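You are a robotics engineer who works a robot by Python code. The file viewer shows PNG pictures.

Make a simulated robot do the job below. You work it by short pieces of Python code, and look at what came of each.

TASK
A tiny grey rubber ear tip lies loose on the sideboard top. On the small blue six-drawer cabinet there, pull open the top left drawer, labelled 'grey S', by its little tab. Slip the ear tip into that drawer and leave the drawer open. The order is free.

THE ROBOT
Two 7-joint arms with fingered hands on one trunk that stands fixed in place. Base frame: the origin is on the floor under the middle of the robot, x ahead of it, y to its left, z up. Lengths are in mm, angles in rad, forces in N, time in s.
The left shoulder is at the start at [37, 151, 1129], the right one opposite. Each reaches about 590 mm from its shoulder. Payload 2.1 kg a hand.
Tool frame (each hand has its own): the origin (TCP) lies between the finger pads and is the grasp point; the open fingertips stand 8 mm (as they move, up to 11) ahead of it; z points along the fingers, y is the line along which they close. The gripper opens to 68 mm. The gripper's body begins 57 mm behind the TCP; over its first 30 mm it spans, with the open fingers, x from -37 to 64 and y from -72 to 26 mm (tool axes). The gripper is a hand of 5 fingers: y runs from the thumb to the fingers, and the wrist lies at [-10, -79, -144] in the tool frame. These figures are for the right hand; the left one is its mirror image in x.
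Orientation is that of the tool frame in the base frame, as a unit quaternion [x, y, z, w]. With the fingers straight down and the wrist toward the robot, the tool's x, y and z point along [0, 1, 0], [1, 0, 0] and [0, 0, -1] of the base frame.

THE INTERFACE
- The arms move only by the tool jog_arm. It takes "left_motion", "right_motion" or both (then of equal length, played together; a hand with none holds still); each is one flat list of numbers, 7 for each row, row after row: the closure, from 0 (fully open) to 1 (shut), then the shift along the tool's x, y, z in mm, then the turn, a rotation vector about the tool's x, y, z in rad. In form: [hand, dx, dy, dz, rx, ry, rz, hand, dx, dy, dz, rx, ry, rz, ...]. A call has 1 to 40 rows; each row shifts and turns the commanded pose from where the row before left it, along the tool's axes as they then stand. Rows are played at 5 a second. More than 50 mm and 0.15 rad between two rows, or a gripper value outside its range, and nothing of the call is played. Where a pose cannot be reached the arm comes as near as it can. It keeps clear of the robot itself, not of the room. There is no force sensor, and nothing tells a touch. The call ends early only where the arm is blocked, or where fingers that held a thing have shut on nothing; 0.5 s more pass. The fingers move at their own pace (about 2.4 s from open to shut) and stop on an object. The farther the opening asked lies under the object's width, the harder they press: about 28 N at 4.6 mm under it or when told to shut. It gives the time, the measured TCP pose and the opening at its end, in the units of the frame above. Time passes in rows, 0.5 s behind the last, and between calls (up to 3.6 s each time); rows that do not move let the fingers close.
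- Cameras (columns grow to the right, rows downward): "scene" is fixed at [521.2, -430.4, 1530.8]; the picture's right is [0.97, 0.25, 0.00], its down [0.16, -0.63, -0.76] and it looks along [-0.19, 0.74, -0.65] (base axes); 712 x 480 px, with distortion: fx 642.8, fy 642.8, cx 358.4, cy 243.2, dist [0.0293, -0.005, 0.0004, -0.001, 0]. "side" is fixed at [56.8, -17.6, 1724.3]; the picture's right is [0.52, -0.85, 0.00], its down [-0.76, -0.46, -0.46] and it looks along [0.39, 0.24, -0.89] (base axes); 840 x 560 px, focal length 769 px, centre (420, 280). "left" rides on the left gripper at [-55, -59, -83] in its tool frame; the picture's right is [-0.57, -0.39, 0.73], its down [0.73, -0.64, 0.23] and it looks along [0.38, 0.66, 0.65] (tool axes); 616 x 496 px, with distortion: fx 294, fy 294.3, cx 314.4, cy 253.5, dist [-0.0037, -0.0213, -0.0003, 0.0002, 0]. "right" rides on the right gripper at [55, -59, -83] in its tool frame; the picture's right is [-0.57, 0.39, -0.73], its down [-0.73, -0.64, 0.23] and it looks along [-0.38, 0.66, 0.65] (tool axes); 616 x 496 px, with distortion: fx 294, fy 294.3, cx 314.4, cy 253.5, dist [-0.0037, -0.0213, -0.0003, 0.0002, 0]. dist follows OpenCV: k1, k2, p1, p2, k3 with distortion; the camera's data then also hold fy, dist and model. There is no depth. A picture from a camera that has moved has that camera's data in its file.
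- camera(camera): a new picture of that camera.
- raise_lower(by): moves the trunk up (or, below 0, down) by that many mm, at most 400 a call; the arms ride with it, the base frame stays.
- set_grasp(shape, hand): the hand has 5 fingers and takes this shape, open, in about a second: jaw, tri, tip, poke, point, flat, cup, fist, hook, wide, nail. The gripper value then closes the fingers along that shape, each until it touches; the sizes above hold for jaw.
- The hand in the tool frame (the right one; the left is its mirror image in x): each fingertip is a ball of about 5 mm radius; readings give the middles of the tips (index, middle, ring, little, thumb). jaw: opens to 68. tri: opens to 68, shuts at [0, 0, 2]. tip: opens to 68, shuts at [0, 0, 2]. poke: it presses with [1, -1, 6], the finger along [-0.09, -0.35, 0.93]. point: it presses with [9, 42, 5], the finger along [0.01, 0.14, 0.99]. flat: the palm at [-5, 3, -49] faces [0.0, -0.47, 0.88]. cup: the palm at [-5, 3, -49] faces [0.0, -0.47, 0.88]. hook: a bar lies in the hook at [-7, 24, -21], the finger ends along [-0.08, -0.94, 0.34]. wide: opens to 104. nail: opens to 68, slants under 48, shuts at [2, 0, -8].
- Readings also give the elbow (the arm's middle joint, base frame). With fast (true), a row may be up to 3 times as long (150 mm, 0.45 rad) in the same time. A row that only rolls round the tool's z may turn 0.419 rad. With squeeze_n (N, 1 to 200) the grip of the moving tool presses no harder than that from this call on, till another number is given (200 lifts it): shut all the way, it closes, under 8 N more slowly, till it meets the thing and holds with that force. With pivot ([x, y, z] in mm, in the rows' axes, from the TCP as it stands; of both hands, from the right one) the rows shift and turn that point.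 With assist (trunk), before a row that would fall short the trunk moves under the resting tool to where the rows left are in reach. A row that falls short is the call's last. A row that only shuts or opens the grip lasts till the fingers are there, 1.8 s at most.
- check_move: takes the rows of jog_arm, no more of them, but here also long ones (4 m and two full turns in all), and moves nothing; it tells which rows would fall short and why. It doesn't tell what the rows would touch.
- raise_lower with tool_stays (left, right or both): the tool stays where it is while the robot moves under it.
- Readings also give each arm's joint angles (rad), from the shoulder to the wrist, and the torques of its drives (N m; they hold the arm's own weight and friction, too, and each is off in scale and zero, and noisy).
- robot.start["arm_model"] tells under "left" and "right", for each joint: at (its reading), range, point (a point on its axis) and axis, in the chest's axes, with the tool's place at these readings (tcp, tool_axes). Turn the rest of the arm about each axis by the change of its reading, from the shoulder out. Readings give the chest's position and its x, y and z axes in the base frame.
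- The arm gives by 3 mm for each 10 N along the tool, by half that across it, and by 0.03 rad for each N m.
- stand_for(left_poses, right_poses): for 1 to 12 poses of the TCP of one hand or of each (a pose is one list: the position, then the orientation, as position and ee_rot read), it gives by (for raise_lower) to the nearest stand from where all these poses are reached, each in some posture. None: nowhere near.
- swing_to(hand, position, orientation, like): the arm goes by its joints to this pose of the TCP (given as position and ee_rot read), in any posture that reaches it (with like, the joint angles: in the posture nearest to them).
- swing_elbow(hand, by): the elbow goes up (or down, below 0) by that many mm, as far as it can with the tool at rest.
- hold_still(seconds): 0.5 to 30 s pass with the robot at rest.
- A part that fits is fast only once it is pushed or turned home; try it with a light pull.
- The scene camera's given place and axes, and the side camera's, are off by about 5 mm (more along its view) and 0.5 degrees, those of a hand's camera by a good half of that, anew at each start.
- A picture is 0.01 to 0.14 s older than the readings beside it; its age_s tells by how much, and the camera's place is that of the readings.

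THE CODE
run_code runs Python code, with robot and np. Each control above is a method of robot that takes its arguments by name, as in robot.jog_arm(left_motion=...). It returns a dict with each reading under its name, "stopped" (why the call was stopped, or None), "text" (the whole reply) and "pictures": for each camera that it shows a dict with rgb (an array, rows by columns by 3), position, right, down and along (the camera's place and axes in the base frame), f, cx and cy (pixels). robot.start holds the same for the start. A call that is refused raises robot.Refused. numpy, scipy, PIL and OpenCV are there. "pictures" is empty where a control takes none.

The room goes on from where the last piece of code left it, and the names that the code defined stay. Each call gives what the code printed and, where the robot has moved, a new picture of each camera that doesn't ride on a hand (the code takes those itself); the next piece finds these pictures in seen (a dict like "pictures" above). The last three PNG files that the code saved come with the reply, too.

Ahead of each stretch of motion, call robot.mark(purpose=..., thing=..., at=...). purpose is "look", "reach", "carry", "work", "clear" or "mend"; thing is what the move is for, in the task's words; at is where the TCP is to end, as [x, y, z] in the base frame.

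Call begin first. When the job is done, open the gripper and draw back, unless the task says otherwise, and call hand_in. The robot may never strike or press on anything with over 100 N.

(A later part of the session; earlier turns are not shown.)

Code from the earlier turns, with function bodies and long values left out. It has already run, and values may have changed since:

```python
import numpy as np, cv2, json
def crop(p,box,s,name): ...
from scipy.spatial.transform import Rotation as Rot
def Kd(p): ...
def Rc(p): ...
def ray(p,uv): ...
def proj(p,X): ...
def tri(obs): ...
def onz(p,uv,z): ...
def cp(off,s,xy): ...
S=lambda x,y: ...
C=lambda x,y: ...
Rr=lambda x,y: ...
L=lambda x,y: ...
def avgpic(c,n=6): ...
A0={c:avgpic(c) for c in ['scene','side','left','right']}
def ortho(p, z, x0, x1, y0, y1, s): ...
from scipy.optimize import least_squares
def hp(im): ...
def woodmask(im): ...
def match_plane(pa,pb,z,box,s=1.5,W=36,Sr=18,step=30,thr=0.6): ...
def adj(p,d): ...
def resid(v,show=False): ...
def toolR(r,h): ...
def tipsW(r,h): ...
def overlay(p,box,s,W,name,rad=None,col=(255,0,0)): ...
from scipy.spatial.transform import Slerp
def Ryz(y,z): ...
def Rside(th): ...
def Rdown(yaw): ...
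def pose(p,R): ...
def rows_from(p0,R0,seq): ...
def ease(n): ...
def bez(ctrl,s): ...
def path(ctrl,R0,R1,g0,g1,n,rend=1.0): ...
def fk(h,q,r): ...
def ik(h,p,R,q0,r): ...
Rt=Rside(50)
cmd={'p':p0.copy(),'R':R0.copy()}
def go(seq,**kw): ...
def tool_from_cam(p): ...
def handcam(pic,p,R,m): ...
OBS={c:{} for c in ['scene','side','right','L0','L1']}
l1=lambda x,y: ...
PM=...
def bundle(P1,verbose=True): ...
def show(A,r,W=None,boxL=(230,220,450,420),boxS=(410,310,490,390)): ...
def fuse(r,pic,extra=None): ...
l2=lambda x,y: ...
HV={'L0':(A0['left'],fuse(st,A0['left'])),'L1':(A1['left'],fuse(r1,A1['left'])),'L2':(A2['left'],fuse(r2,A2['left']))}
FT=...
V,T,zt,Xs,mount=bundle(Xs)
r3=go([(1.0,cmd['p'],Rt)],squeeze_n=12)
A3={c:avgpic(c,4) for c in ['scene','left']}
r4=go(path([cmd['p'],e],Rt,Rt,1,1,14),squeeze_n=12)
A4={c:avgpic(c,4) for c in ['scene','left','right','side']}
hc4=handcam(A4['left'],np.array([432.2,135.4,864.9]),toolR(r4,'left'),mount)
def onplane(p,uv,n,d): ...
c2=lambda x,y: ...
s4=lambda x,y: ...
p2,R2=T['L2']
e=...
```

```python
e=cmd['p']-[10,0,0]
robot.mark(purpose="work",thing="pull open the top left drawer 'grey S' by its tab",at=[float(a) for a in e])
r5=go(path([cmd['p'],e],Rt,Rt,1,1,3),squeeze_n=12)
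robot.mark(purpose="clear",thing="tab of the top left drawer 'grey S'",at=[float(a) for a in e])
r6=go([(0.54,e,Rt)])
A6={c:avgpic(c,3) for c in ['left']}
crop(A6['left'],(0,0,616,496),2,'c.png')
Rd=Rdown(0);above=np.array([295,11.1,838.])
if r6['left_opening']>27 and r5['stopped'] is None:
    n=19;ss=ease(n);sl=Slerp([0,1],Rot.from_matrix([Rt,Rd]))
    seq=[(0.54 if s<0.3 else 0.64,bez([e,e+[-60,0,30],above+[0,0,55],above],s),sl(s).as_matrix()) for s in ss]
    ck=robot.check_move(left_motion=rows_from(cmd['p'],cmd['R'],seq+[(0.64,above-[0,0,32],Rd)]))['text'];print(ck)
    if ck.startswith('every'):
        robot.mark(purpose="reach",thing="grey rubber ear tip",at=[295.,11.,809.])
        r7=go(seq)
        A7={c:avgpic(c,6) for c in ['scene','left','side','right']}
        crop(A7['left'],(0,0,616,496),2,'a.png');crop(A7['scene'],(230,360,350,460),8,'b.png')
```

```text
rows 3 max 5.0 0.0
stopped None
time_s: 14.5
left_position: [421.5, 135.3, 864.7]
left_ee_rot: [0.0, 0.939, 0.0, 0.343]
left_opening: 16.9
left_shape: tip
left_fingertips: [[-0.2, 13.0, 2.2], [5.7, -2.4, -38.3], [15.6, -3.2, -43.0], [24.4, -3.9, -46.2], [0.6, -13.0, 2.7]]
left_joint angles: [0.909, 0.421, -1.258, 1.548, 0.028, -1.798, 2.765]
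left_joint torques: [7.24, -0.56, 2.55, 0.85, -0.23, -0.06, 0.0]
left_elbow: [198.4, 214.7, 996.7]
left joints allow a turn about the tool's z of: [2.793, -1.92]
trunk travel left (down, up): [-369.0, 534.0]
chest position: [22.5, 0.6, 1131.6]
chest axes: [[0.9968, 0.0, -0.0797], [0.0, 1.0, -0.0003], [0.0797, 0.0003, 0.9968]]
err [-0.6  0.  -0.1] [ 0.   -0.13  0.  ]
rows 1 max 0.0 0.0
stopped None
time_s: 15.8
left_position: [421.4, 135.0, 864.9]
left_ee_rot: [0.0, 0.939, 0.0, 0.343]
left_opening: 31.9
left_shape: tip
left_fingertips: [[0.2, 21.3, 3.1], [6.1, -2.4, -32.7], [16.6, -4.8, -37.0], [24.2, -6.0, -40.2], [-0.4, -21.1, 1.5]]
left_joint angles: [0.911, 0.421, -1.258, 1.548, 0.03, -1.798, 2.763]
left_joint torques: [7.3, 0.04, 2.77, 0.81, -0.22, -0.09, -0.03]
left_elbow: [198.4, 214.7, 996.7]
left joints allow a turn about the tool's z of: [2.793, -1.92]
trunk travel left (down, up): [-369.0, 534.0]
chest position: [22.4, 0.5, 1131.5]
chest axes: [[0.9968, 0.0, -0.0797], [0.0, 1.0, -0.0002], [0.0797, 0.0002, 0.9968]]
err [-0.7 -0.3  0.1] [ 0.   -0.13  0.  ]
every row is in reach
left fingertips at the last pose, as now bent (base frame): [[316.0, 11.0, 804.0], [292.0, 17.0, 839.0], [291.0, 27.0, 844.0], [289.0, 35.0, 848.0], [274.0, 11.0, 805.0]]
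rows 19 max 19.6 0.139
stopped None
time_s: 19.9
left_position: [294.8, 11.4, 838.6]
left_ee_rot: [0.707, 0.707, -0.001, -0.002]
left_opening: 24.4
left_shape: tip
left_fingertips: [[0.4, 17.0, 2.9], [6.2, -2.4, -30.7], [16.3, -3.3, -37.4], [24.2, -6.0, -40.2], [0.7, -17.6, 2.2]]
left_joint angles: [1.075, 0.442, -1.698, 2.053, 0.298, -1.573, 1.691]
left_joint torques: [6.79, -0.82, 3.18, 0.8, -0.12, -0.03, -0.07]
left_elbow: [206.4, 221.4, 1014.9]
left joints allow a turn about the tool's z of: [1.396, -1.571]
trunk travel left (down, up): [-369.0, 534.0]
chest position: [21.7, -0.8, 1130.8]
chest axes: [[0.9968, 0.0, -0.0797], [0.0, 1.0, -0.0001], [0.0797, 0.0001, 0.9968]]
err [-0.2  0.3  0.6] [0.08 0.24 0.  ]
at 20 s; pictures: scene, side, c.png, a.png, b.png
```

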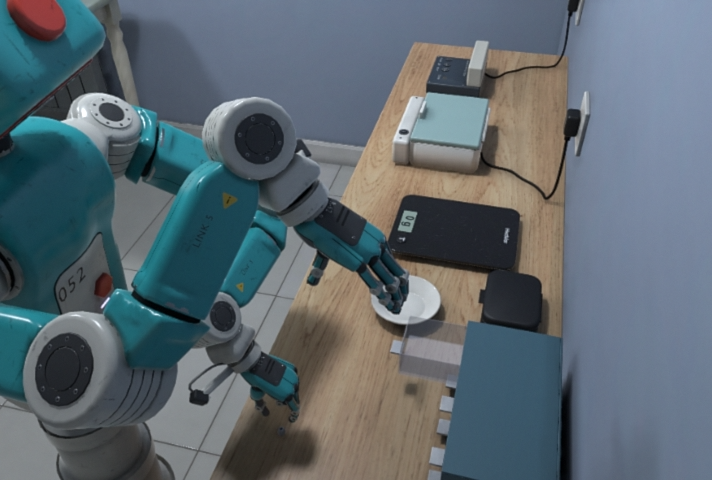

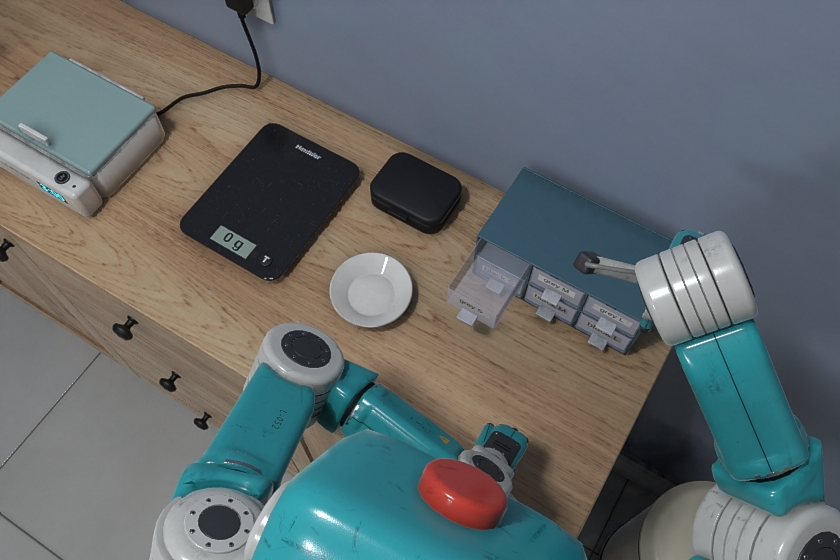

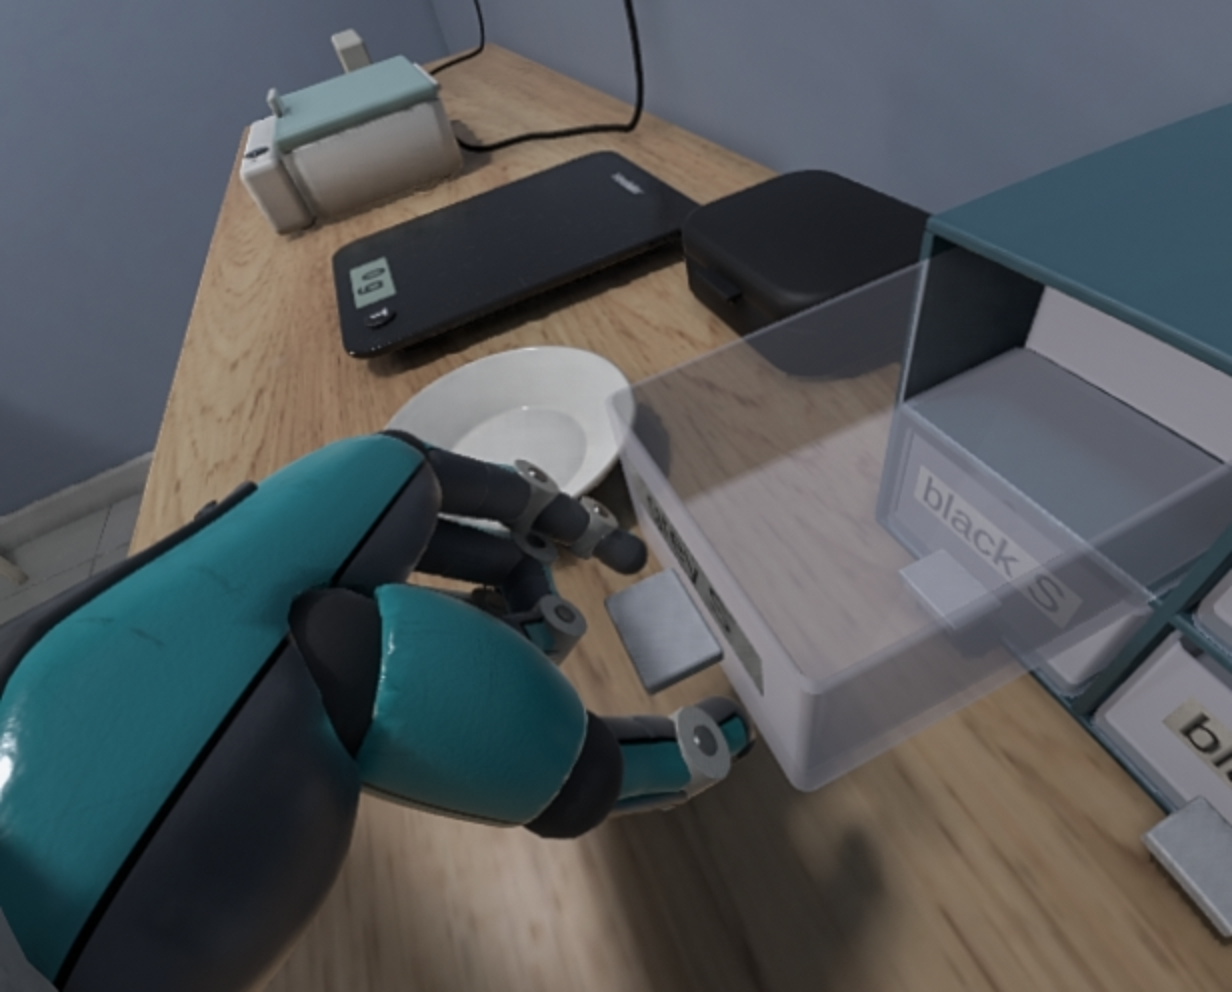

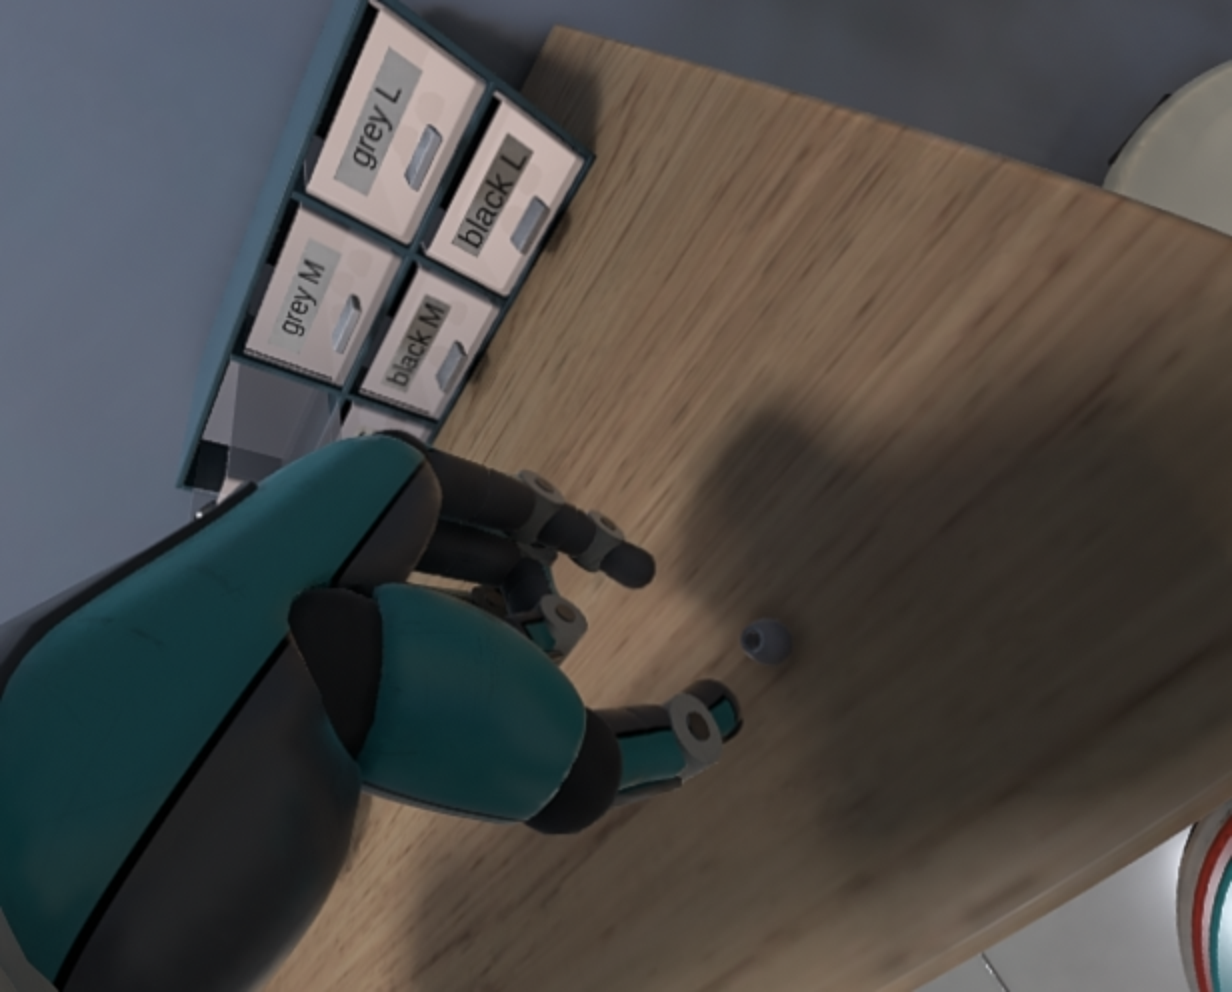

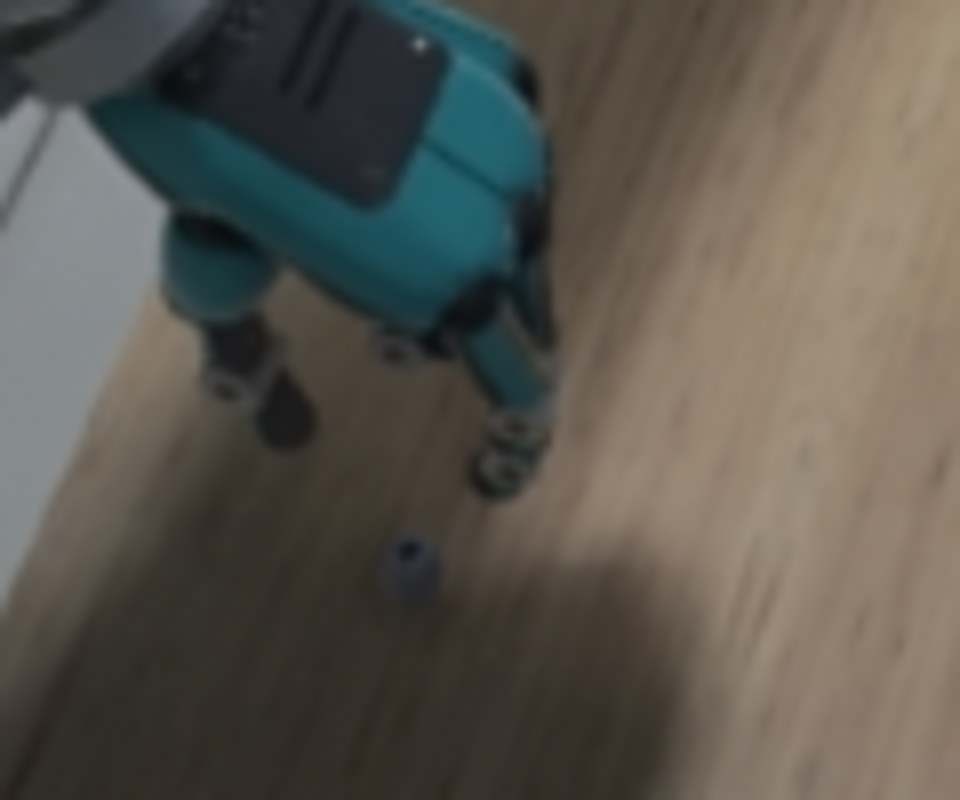

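```python
def bright(p,k=2.2): q=dict(p);q['rgb']=np.clip(p['rgb'].astype(float)*k,0,255).astype(np.uint8);return q
f7=fuse(r7,A7['left'],cmd['p']);print(f7['left_position'])
hc7=handcam(A7['left'],f7['left_position'],toolR(r7,'left'),mount)
W=np.vstack([tipsW(f7,'left')[[0,4]],Xs['tip_top'],Xs['tip_top']*[1,1,0]+[0,0,zt]])
overlay(bright(hc7),(295,260,415,380),9,W,'a.png')
qs=dict(V['scene']);qs['rgb']=A7['scene']['rgb']
overlay(bright(qs,1.8),(252,395,307,445),18,W,'b.png')
overlay(hc7,(80,0,310,260),4,[Xs[k] for k in Xs if not k.startswith('tabS')],'c.png')
```

```text
[294.95  11.51 838.78]
at 20 s; pictures: a.png, b.png, c.png
```

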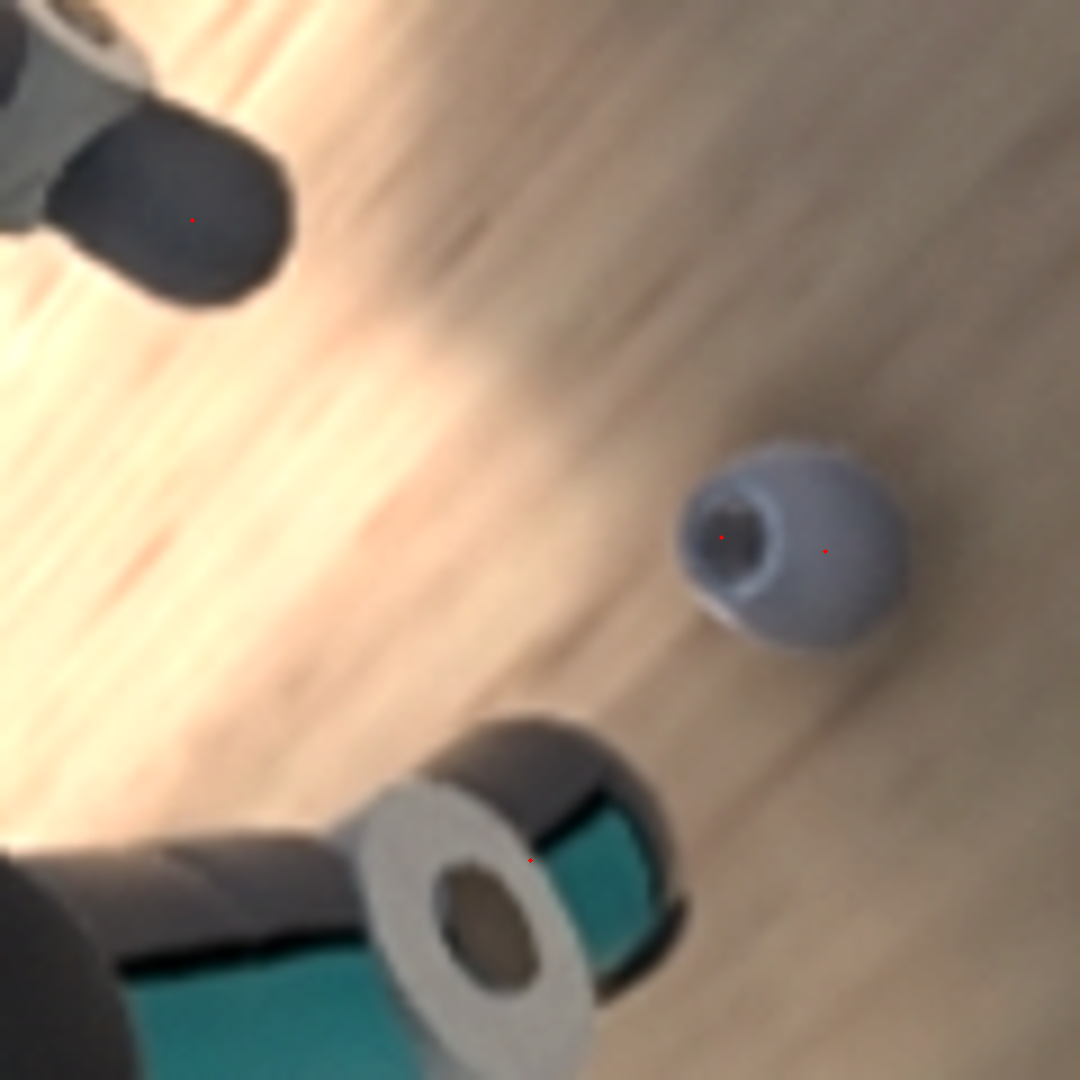

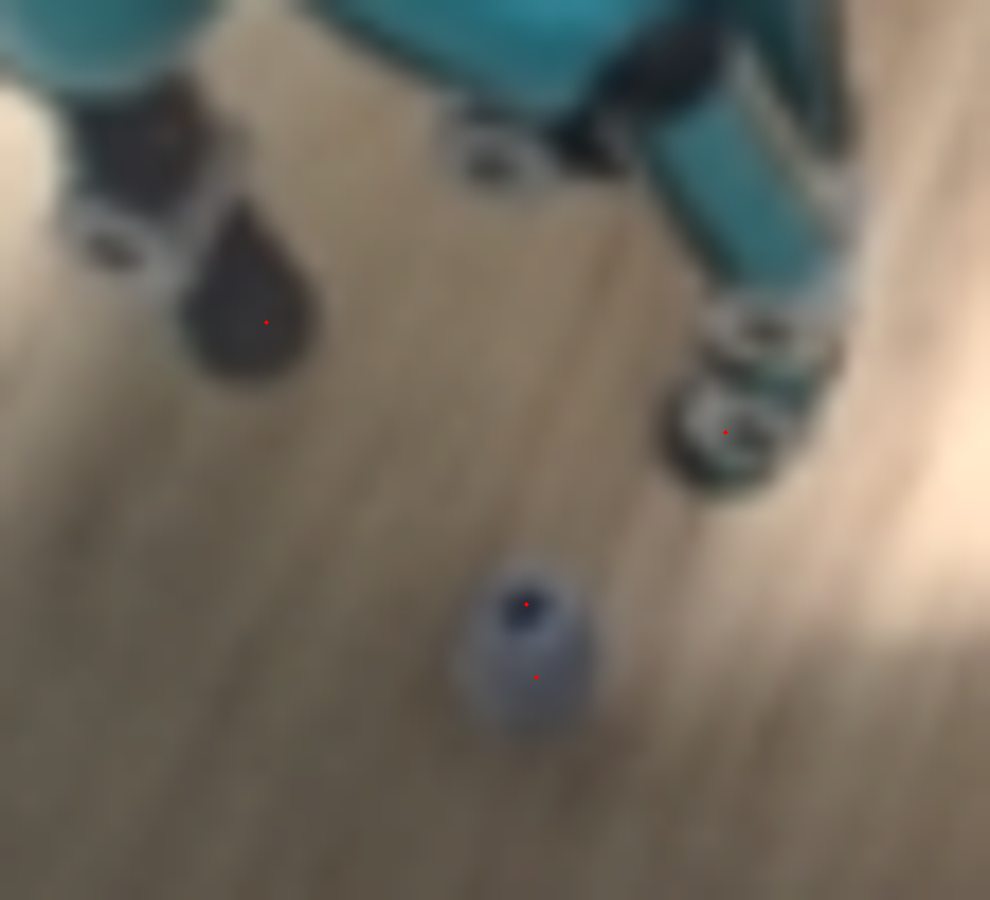

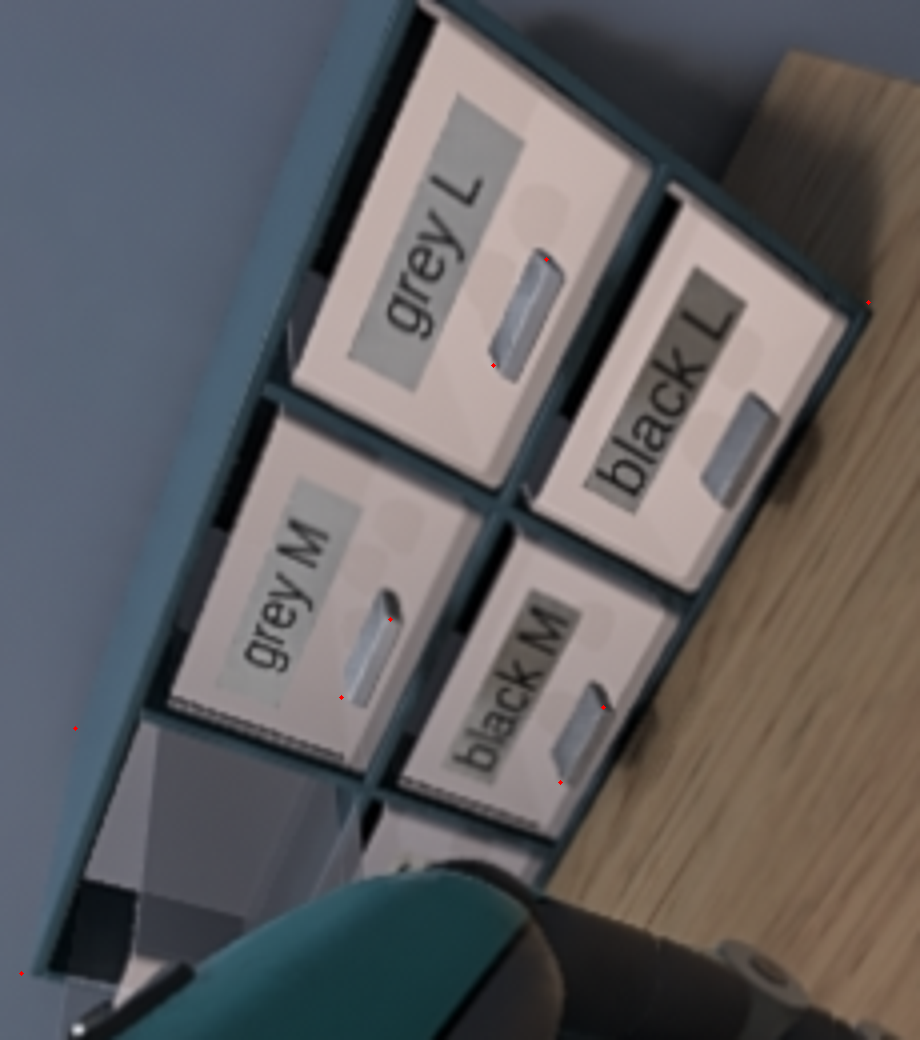

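```python
HV['L7']=(A7['left'],f7)
l7=lambda x,y:cp((295,260),9,(x,y))
OBS['L7']={'tip_top':l7(724,540),'botFR':cp((80,0),4,(874,311)),'topFL':cp((80,0),4,(31,973))}
FT+=[('L7','L7',0,l7(201,214),1.5),('L7','L7',4,l7(530,864),2),('scene','L7',4,cp((252,395),18,(250,312)),0.7),('scene','L7',0,cp((252,395),18,(718,438)),0.8)]
for a,pa in [('side',A0['side']),('scene',A0['scene']),('right',A0['right'])]:
    qa=dict(V[a]);qa['rgb']=pa['rgb']
    ms=match_plane(qa,bright(hc7,1.4),zt,(230,520,-110,120),W=26,Sr=8,step=24,thr=0.85);print(a,len(ms),np.median([m[3] for m in ms],0) if ms else '')
    PM+=[(a,'L7',m[0],m[1]) for m in ms]
V,T,zt,Xs,mount=bundle(Xs)
print(T['L7'][0],'rel',Xs['tip_top']-T['L7'][0],zt-T['L7'][0][2],Rot.from_matrix(T['L7'][1]@Rd.T).as_rotvec()*57.3)
for nm,a,b in [('index',l7(201,214),(718,438)),('thumb',l7(530,864),(250,312)),('top',l7(724,540),(524,608))]:
    print(nm,tri([(V['L7'],a),(V['scene'],cp((252,395),18,b))]))
```

```text
side 53 [-2.    0.31  0.  ]
scene 13 [-2.19 -0.2   0.  ]
right 45 [-2.2   0.17  0.  ]
cost 57.159335132510755 752 table 800.319446338371 +- 1.0288716985021984
[[-0.69 -3.43  6.   -0.05  0.51 -0.06]
 [-1.39  1.62 -4.59 -0.24 -0.22  0.13]
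 [ 0.38 -1.71 -0.36 -0.16 -0.14  0.07]
 [-0.43  1.74  1.64  0.   -0.11  0.28]
 [ 0.04 -0.   -0.56 -0.07  0.06  0.06]
 [ 0.17 -0.03 -0.98  0.11  0.08 -0.  ]
 [ 0.18  0.89  0.61  0.02 -0.03 -0.29]
 [-0.38 -0.42  0.97 -0.03 -0.08  0.06]]
topFL [509.18 172.39 900.99]
topFR [509.27 -52.87 899.7 ]
botFL [510.03 172.87 800.47]
botFR [510.03 -53.18 800.67]
tabS_fl [493.21 144.8  866.56]
tabS_fr [493.43 124.96 863.43]
tabS_bl [508.09 145.66 865.2 ]
tabS_br [508.28 124.72 865.24]
tabM_fl [492.95  70.24 866.13]
tabM_fr [493.61  50.27 863.58]
tabL_fl [492.94  -4.13 865.68]
tabL_fr [493.18 -24.94 864.87]
tabS2_fl [493.5  145.44 816.28]
tabS2_fr [493.16 124.54 815.61]
tabM2_fl [492.82  70.66 816.45]
tabM2_fr [493.25  49.4  815.88]
tip_top [295.07  11.36 809.33]
topBL [631.13 172.98 900.17]
L0 L0 0 [-0.45 -0.55]
L0 L0 1 [ 0.18 -0.86]
L0 L0 2 [-0.22 -0.43]
L0 L0 3 [-0.84  0.85]
L0 L0 4 [-2.98 -2.39]
L1 L1 0 [2.71 1.53]
L1 L1 4 [-0.45  0.48]
scene L1 4 [-0.25 -0.43]
scene L1 0 [0.52 0.98]
scene L0 4 [0.25 0.08]
L2 L2 0 [0.15 0.47]
L2 L2 4 [ 0.99 -0.06]
scene L2 0 [-0.05  0.36]
scene L2 4 [-0.06 -0.62]
L7 L7 0 [-0.93  0.61]
L7 L7 4 [-0.01 -0.49]
scene L7 4 [0.21 0.31]
scene L7 0 [-0.24 -0.62]
[294.57  11.09 839.74] rel [  0.5    0.27 -30.41] -39.42299256197816 [0.05 0.16 0.06]
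index (array([311.93,  11.27, 836.1 ]), [0.1, 0.1])
thumb (array([276.68,  11.76, 837.96]), [0.1, 0.1])
top (array([295.02,  11.23, 809.35]), [0.1, 0.1])
at 20 s; pictures: none, as the robot has not moved
```

```python
gp=cmd['p']+[0.6,0,-31.0]
robot.mark(purpose="reach",thing="grey rubber ear tip",at=[float(a) for a in gp])
r8=go([(0.72,p,R) for _,p,R in path([cmd['p'],gp],Rd,Rd,0,0,7)],squeeze_n=5)
def look(r,n=6):
    A={c:avgpic(c,n) for c in ['scene','left']}
    f=fuse(r,A['left'],cmd['p']);print(f['left_position'])
    hc=handcam(A['left'],f['left_position'],toolR(r,'left'),mount);qs=dict(V['scene']);qs['rgb']=A['scene']['rgb']
    return A,f,hc,qs
A8,f8,hc8,qs=look(r8)
W=np.vstack([tipsW(f8,'left')[[0,4]],Xs['tip_top'],Xs['tip_top']*[1,1,0]+[0,0,zt]]);print(W)
overlay(bright(hc8),(285,260,405,380),9,W,'a.png')
overlay(bright(qs,1.8),(252,400,307,450),18,W,'b.png')
```

```text
rows 7 max 6.9 0.0
stopped None
time_s: 21.5
left_position: [295.5, 11.0, 809.2]
left_ee_rot: [0.707, 0.708, -0.002, -0.001]
left_opening: 19.0
left_shape: tip
left_fingertips: [[0.5, 14.5, 2.8], [6.2, -2.4, -30.7], [16.8, -3.4, -36.0], [24.1, -5.0, -39.8], [0.0, -15.3, 2.4]]
left_joint angles: [1.035, 0.422, -1.759, 1.944, 0.232, -1.478, 1.726]
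left_joint torques: [5.9, -0.2, 2.8, 0.79, -0.16, 0.0, -0.03]
left_elbow: [206.8, 215.5, 1001.5]
left joints allow a turn about the tool's z of: [1.396, -1.745]
trunk travel left (down, up): [-369.0, 534.0]
chest position: [21.6, 0.4, 1130.3]
chest axes: [[0.9968, 0.0, -0.0801], [0.0, 1.0, -0.0001], [0.0801, 0.0001, 0.9968]]
err [-0.1 -0.1  2.2] [-0.08  0.24  0.08]
[295.19  10.89 808.76]
[[309.68  11.4  805.9 ]
 [279.88  10.86 806.42]
 [295.07  11.36 809.33]
 [295.07  11.36 800.32]]
at 22 s; pictures: scene, side, a.png, b.png
```

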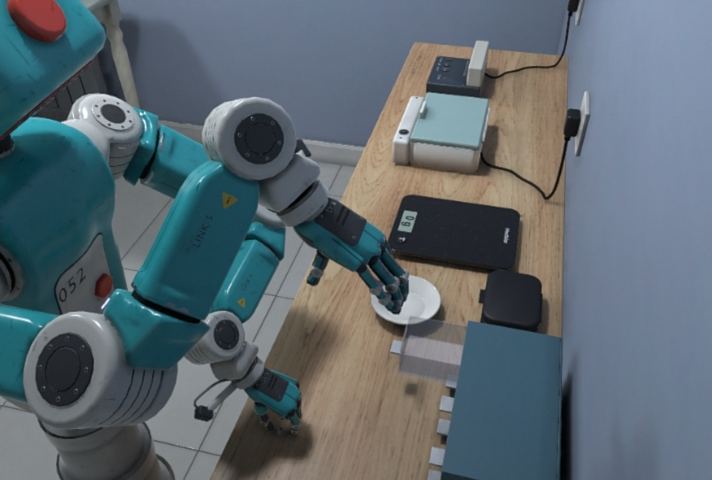

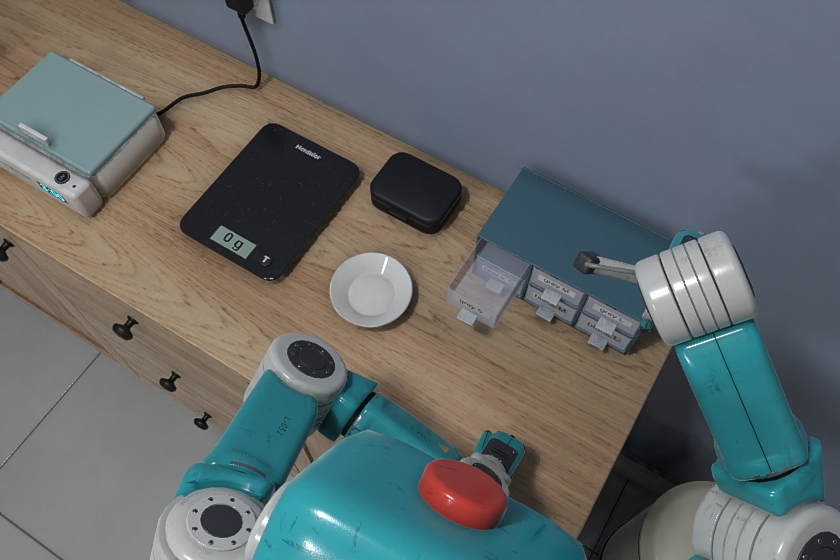

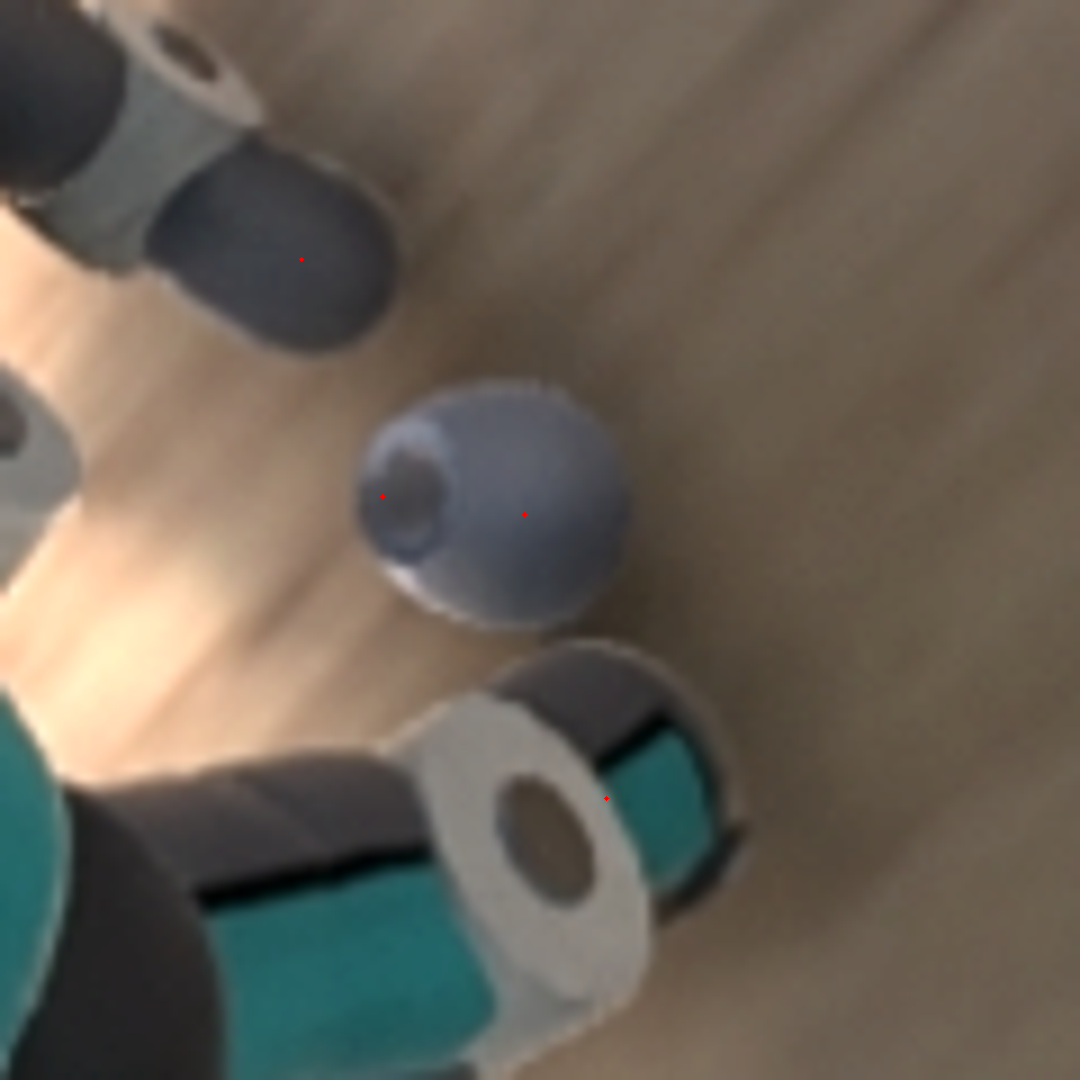

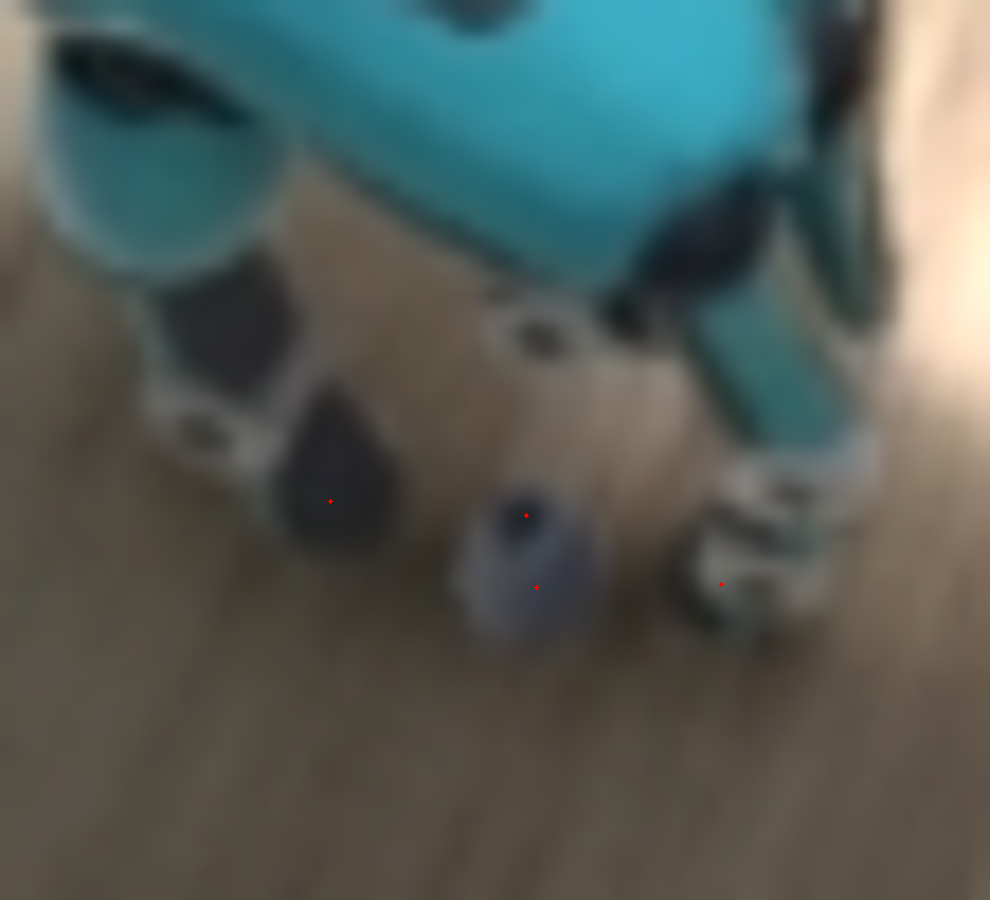

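```python
def locate(pic,p,R,box,refs=('side','right')):
    hc=handcam(pic,p,R,mount);Xw=[];uv=[]
    for a in refs:
        qa=dict(V[a]);qa['rgb']=bright(HV[a][0],1.4)['rgb'] if a in HV else A0[a]['rgb']
        for m in match_plane(qa,bright(hc,1.4),zt,box,W=26,Sr=8,step=20,thr=0.85): Xw.append(m[2]);uv.append(m[1])
    return np.array(Xw),np.array(uv)
Xw,uv=locate(A8['left'],f8['left_position'],T['L7'][1],(220,520,-110,120),('L7',))
l8=lambda x,y:cp((285,260),9,(x,y))
def f(e):
    hc=handcam(A8['left'],f8['left_position']+e[:3],Rot.from_rotvec(e[3:]).as_matrix()@T['L7'][1],mount)
    return np.r_[(proj(hc,Xw)-uv).ravel(),2*(proj(hc,Xs['tip_top'])[0]-l8(404,492))]
s=least_squares(f,np.zeros(6),loss='soft_l1');print(len(Xw),f8['left_position']+s.x[:3],s.x[3:]*57.3,np.abs(s.fun).mean(),s.fun[-2:])
hc=handcam(A8['left'],f8['left_position']+s.x[:3],Rot.from_rotvec(s.x[3:]).as_matrix()@T['L7'][1],mount)
for nm,a,b in [('index',l8(306,257),(742,578)),('thumb',l8(590,786),(337,490)),('top',l8(404,492),(522,517))]:
    print(nm,tri([(hc,a),(V['scene'],cp((252,400),18,b))]))
```

```text
96 [294.98  11.16 809.95] [-0.09  0.06 -0.06] 0.24995267595908108 [-0.09 -0.42]
index (array([310.85,  12.61, 805.28]), [0.0, 0.0])
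thumb (array([280.42,  11.31, 807.65]), [0.2, 0.2])
top (array([294.87,  11.19, 809.46]), [0.1, 0.1])
at 22 s; pictures: none, as the robot has not moved
```

```python
gp=cmd['p']+[0,0,-1.9]
r9=go([(0.72,gp,Rd),(1.0,gp,Rd)],squeeze_n=5)
A9,f9,hc9,qs=look(r9)
W=np.vstack([tipsW(f9,'left')[[0,4]],Xs['tip_top'],Xs['tip_top']*[1,1,0]+[0,0,zt]]);print(W)
overlay(bright(hc9),(285,260,405,380),9,W,'a.png')
overlay(bright(qs,1.8),(252,400,307,450),18,W,'b.png')
```

```text
rows 2 max 1.9 0.0
stopped None
time_s: 23.2
left_position: [296.5, 11.4, 807.6]
left_ee_rot: [0.706, 0.708, 0.0, 0.0]
left_opening: 0.0
left_shape: tip
left_fingertips: [[0.2, 7.6, 3.9], [5.5, -3.2, -34.5], [16.4, -4.3, -38.9], [23.7, -4.9, -43.6], [0.2, -5.9, 2.1]]
left_joint angles: [1.033, 0.422, -1.758, 1.936, 0.227, -1.47, 1.724]
left_joint torques: [3.82, 0.5, 0.86, 1.0, 0.45, 0.02, -0.15]
left_elbow: [206.8, 215.5, 1001.5]
left joints allow a turn about the tool's z of: [1.396, -1.745]
trunk travel left (down, up): [-369.0, 534.0]
chest position: [21.5, 0.3, 1130.3]
chest axes: [[0.9968, 0.0, -0.08], [0.0, 1.0, 0.0], [0.08, 0.0, 0.9968]]
err [0.9 0.3 2.5] [0.   0.   0.16]
[296.01  11.29 807.27]
[[303.61  11.51 803.37]
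 [290.11  11.47 805.17]
 [295.07  11.36 809.33]
 [295.07  11.36 800.32]]
at 23 s; pictures: scene, side, a.png, b.png
```

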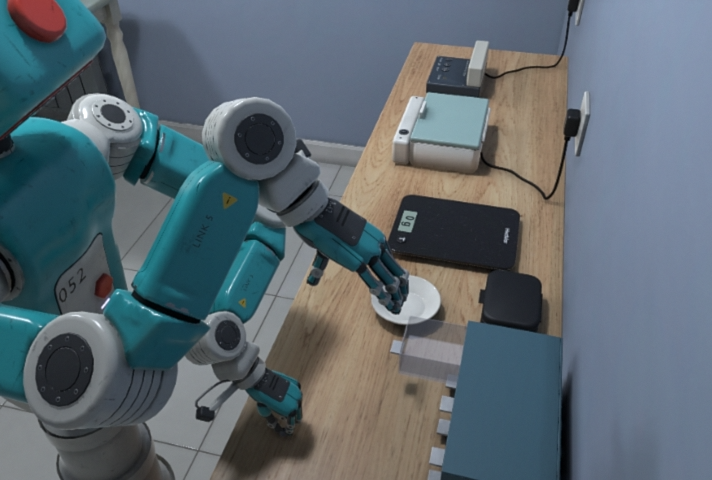

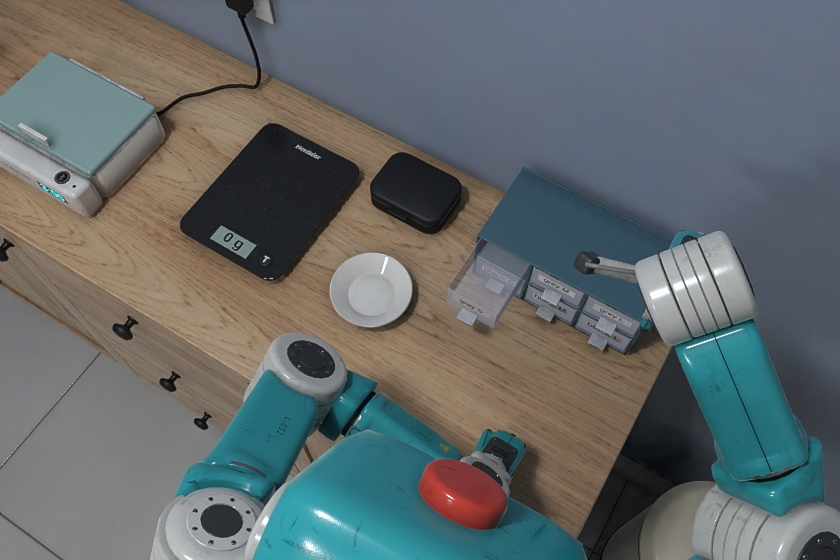

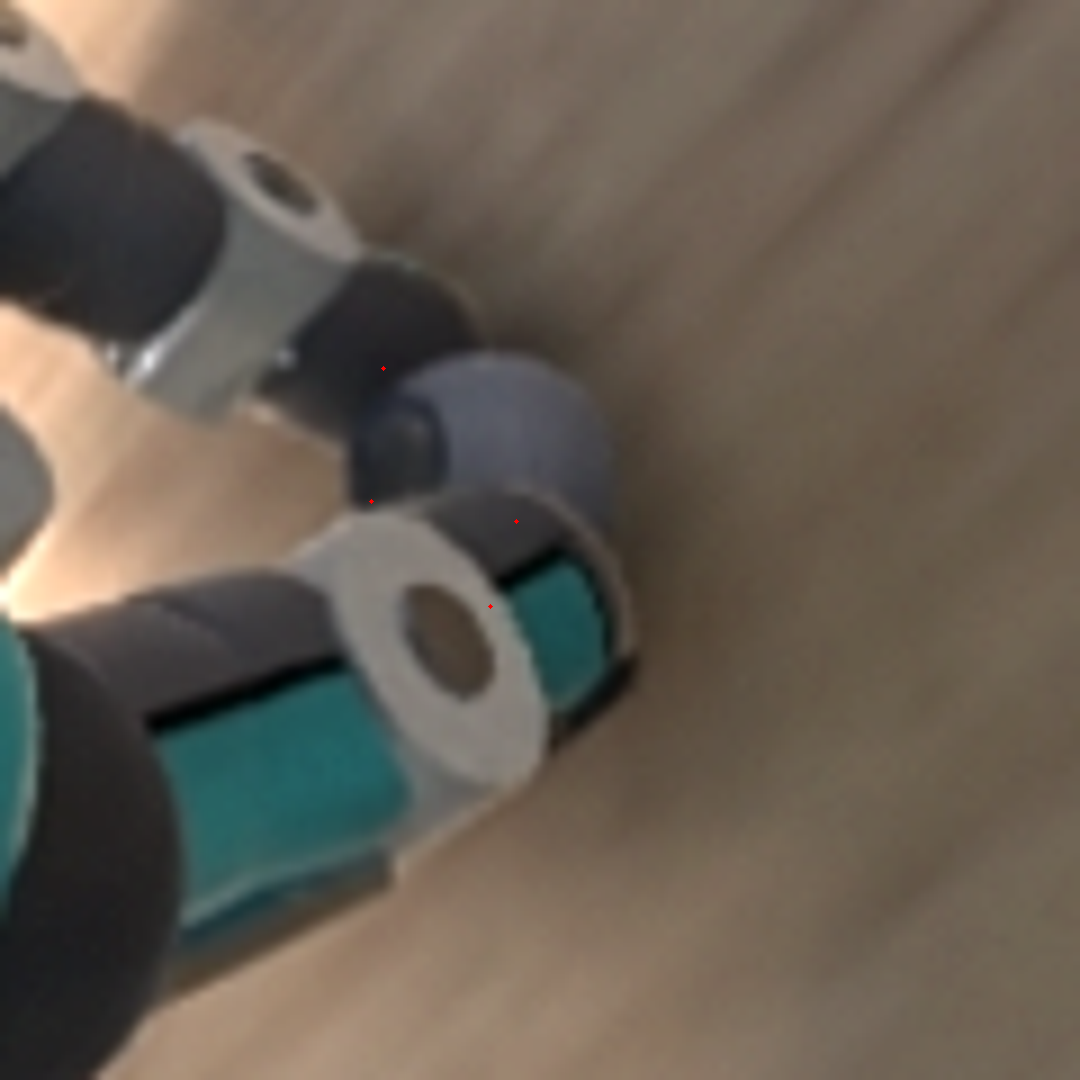

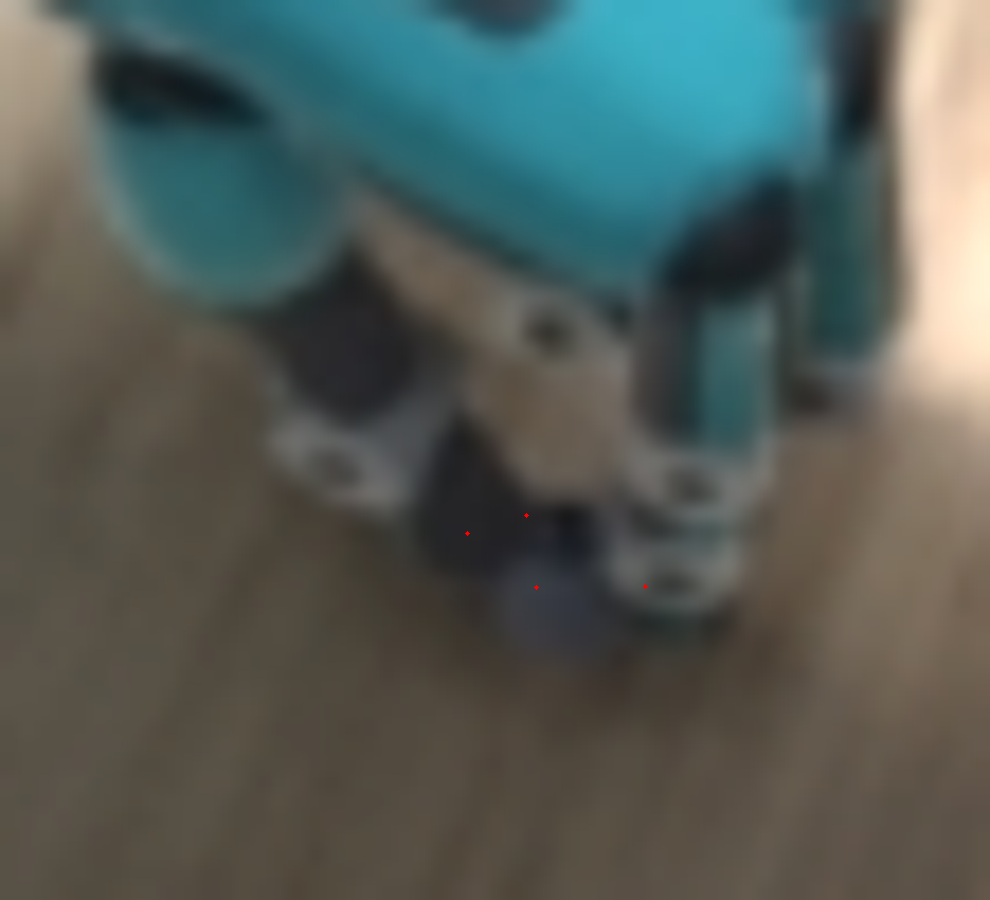

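```python
robot.mark(purpose="carry",thing="grey rubber ear tip",at=[470.,130.,868.])
b=cmd['p'].copy()
r10=go([(1.0,b+[0,0,d],Rd) for d in (4,11,19,27,34)],squeeze_n=5)
A10,f10,hc10,qs=look(r10)
W=np.vstack([tipsW(f10,'left')[[0,4]],Xs['tip_top']]);print(W)
overlay(bright(hc10),(285,260,405,380),9,W,'a.png')
overlay(bright(qs,1.8),(252,390,307,445),18,W,'b.png')
```

```text
rows 5 max 8.0 0.0
stopped None
time_s: 25.2
left_position: [295.0, 11.5, 839.9]
left_ee_rot: [0.707, 0.708, 0.0, -0.002]
left_opening: 0.0
left_shape: tip
left_fingertips: [[-0.6, 7.6, 3.8], [5.9, -1.8, -36.8], [16.1, -3.9, -41.6], [24.4, -4.2, -46.3], [-1.4, -6.5, 2.5]]
left_joint angles: [1.082, 0.44, -1.7, 2.053, 0.304, -1.574, 1.695]
left_joint torques: [5.92, -0.86, 2.75, 0.65, -0.2, 0.02, -0.02]
left_elbow: [211.3, 220.7, 1012.7]
left joints allow a turn about the tool's z of: [1.396, -1.571]
trunk travel left (down, up): [-369.0, 534.0]
chest position: [21.7, 0.4, 1130.3]
chest axes: [[0.9968, 0.0, -0.0802], [0.0, 1.0, -0.0001], [0.0802, 0.0001, 0.9968]]
err [-0.6  0.4  0.8] [0.16 0.16 0.08]
[295.73  11.21 839.73]
[[303.32  10.63 835.91]
 [289.22   9.8  837.24]
 [295.07  11.36 809.33]]
at 25 s; pictures: scene, side, a.png, b.png
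```

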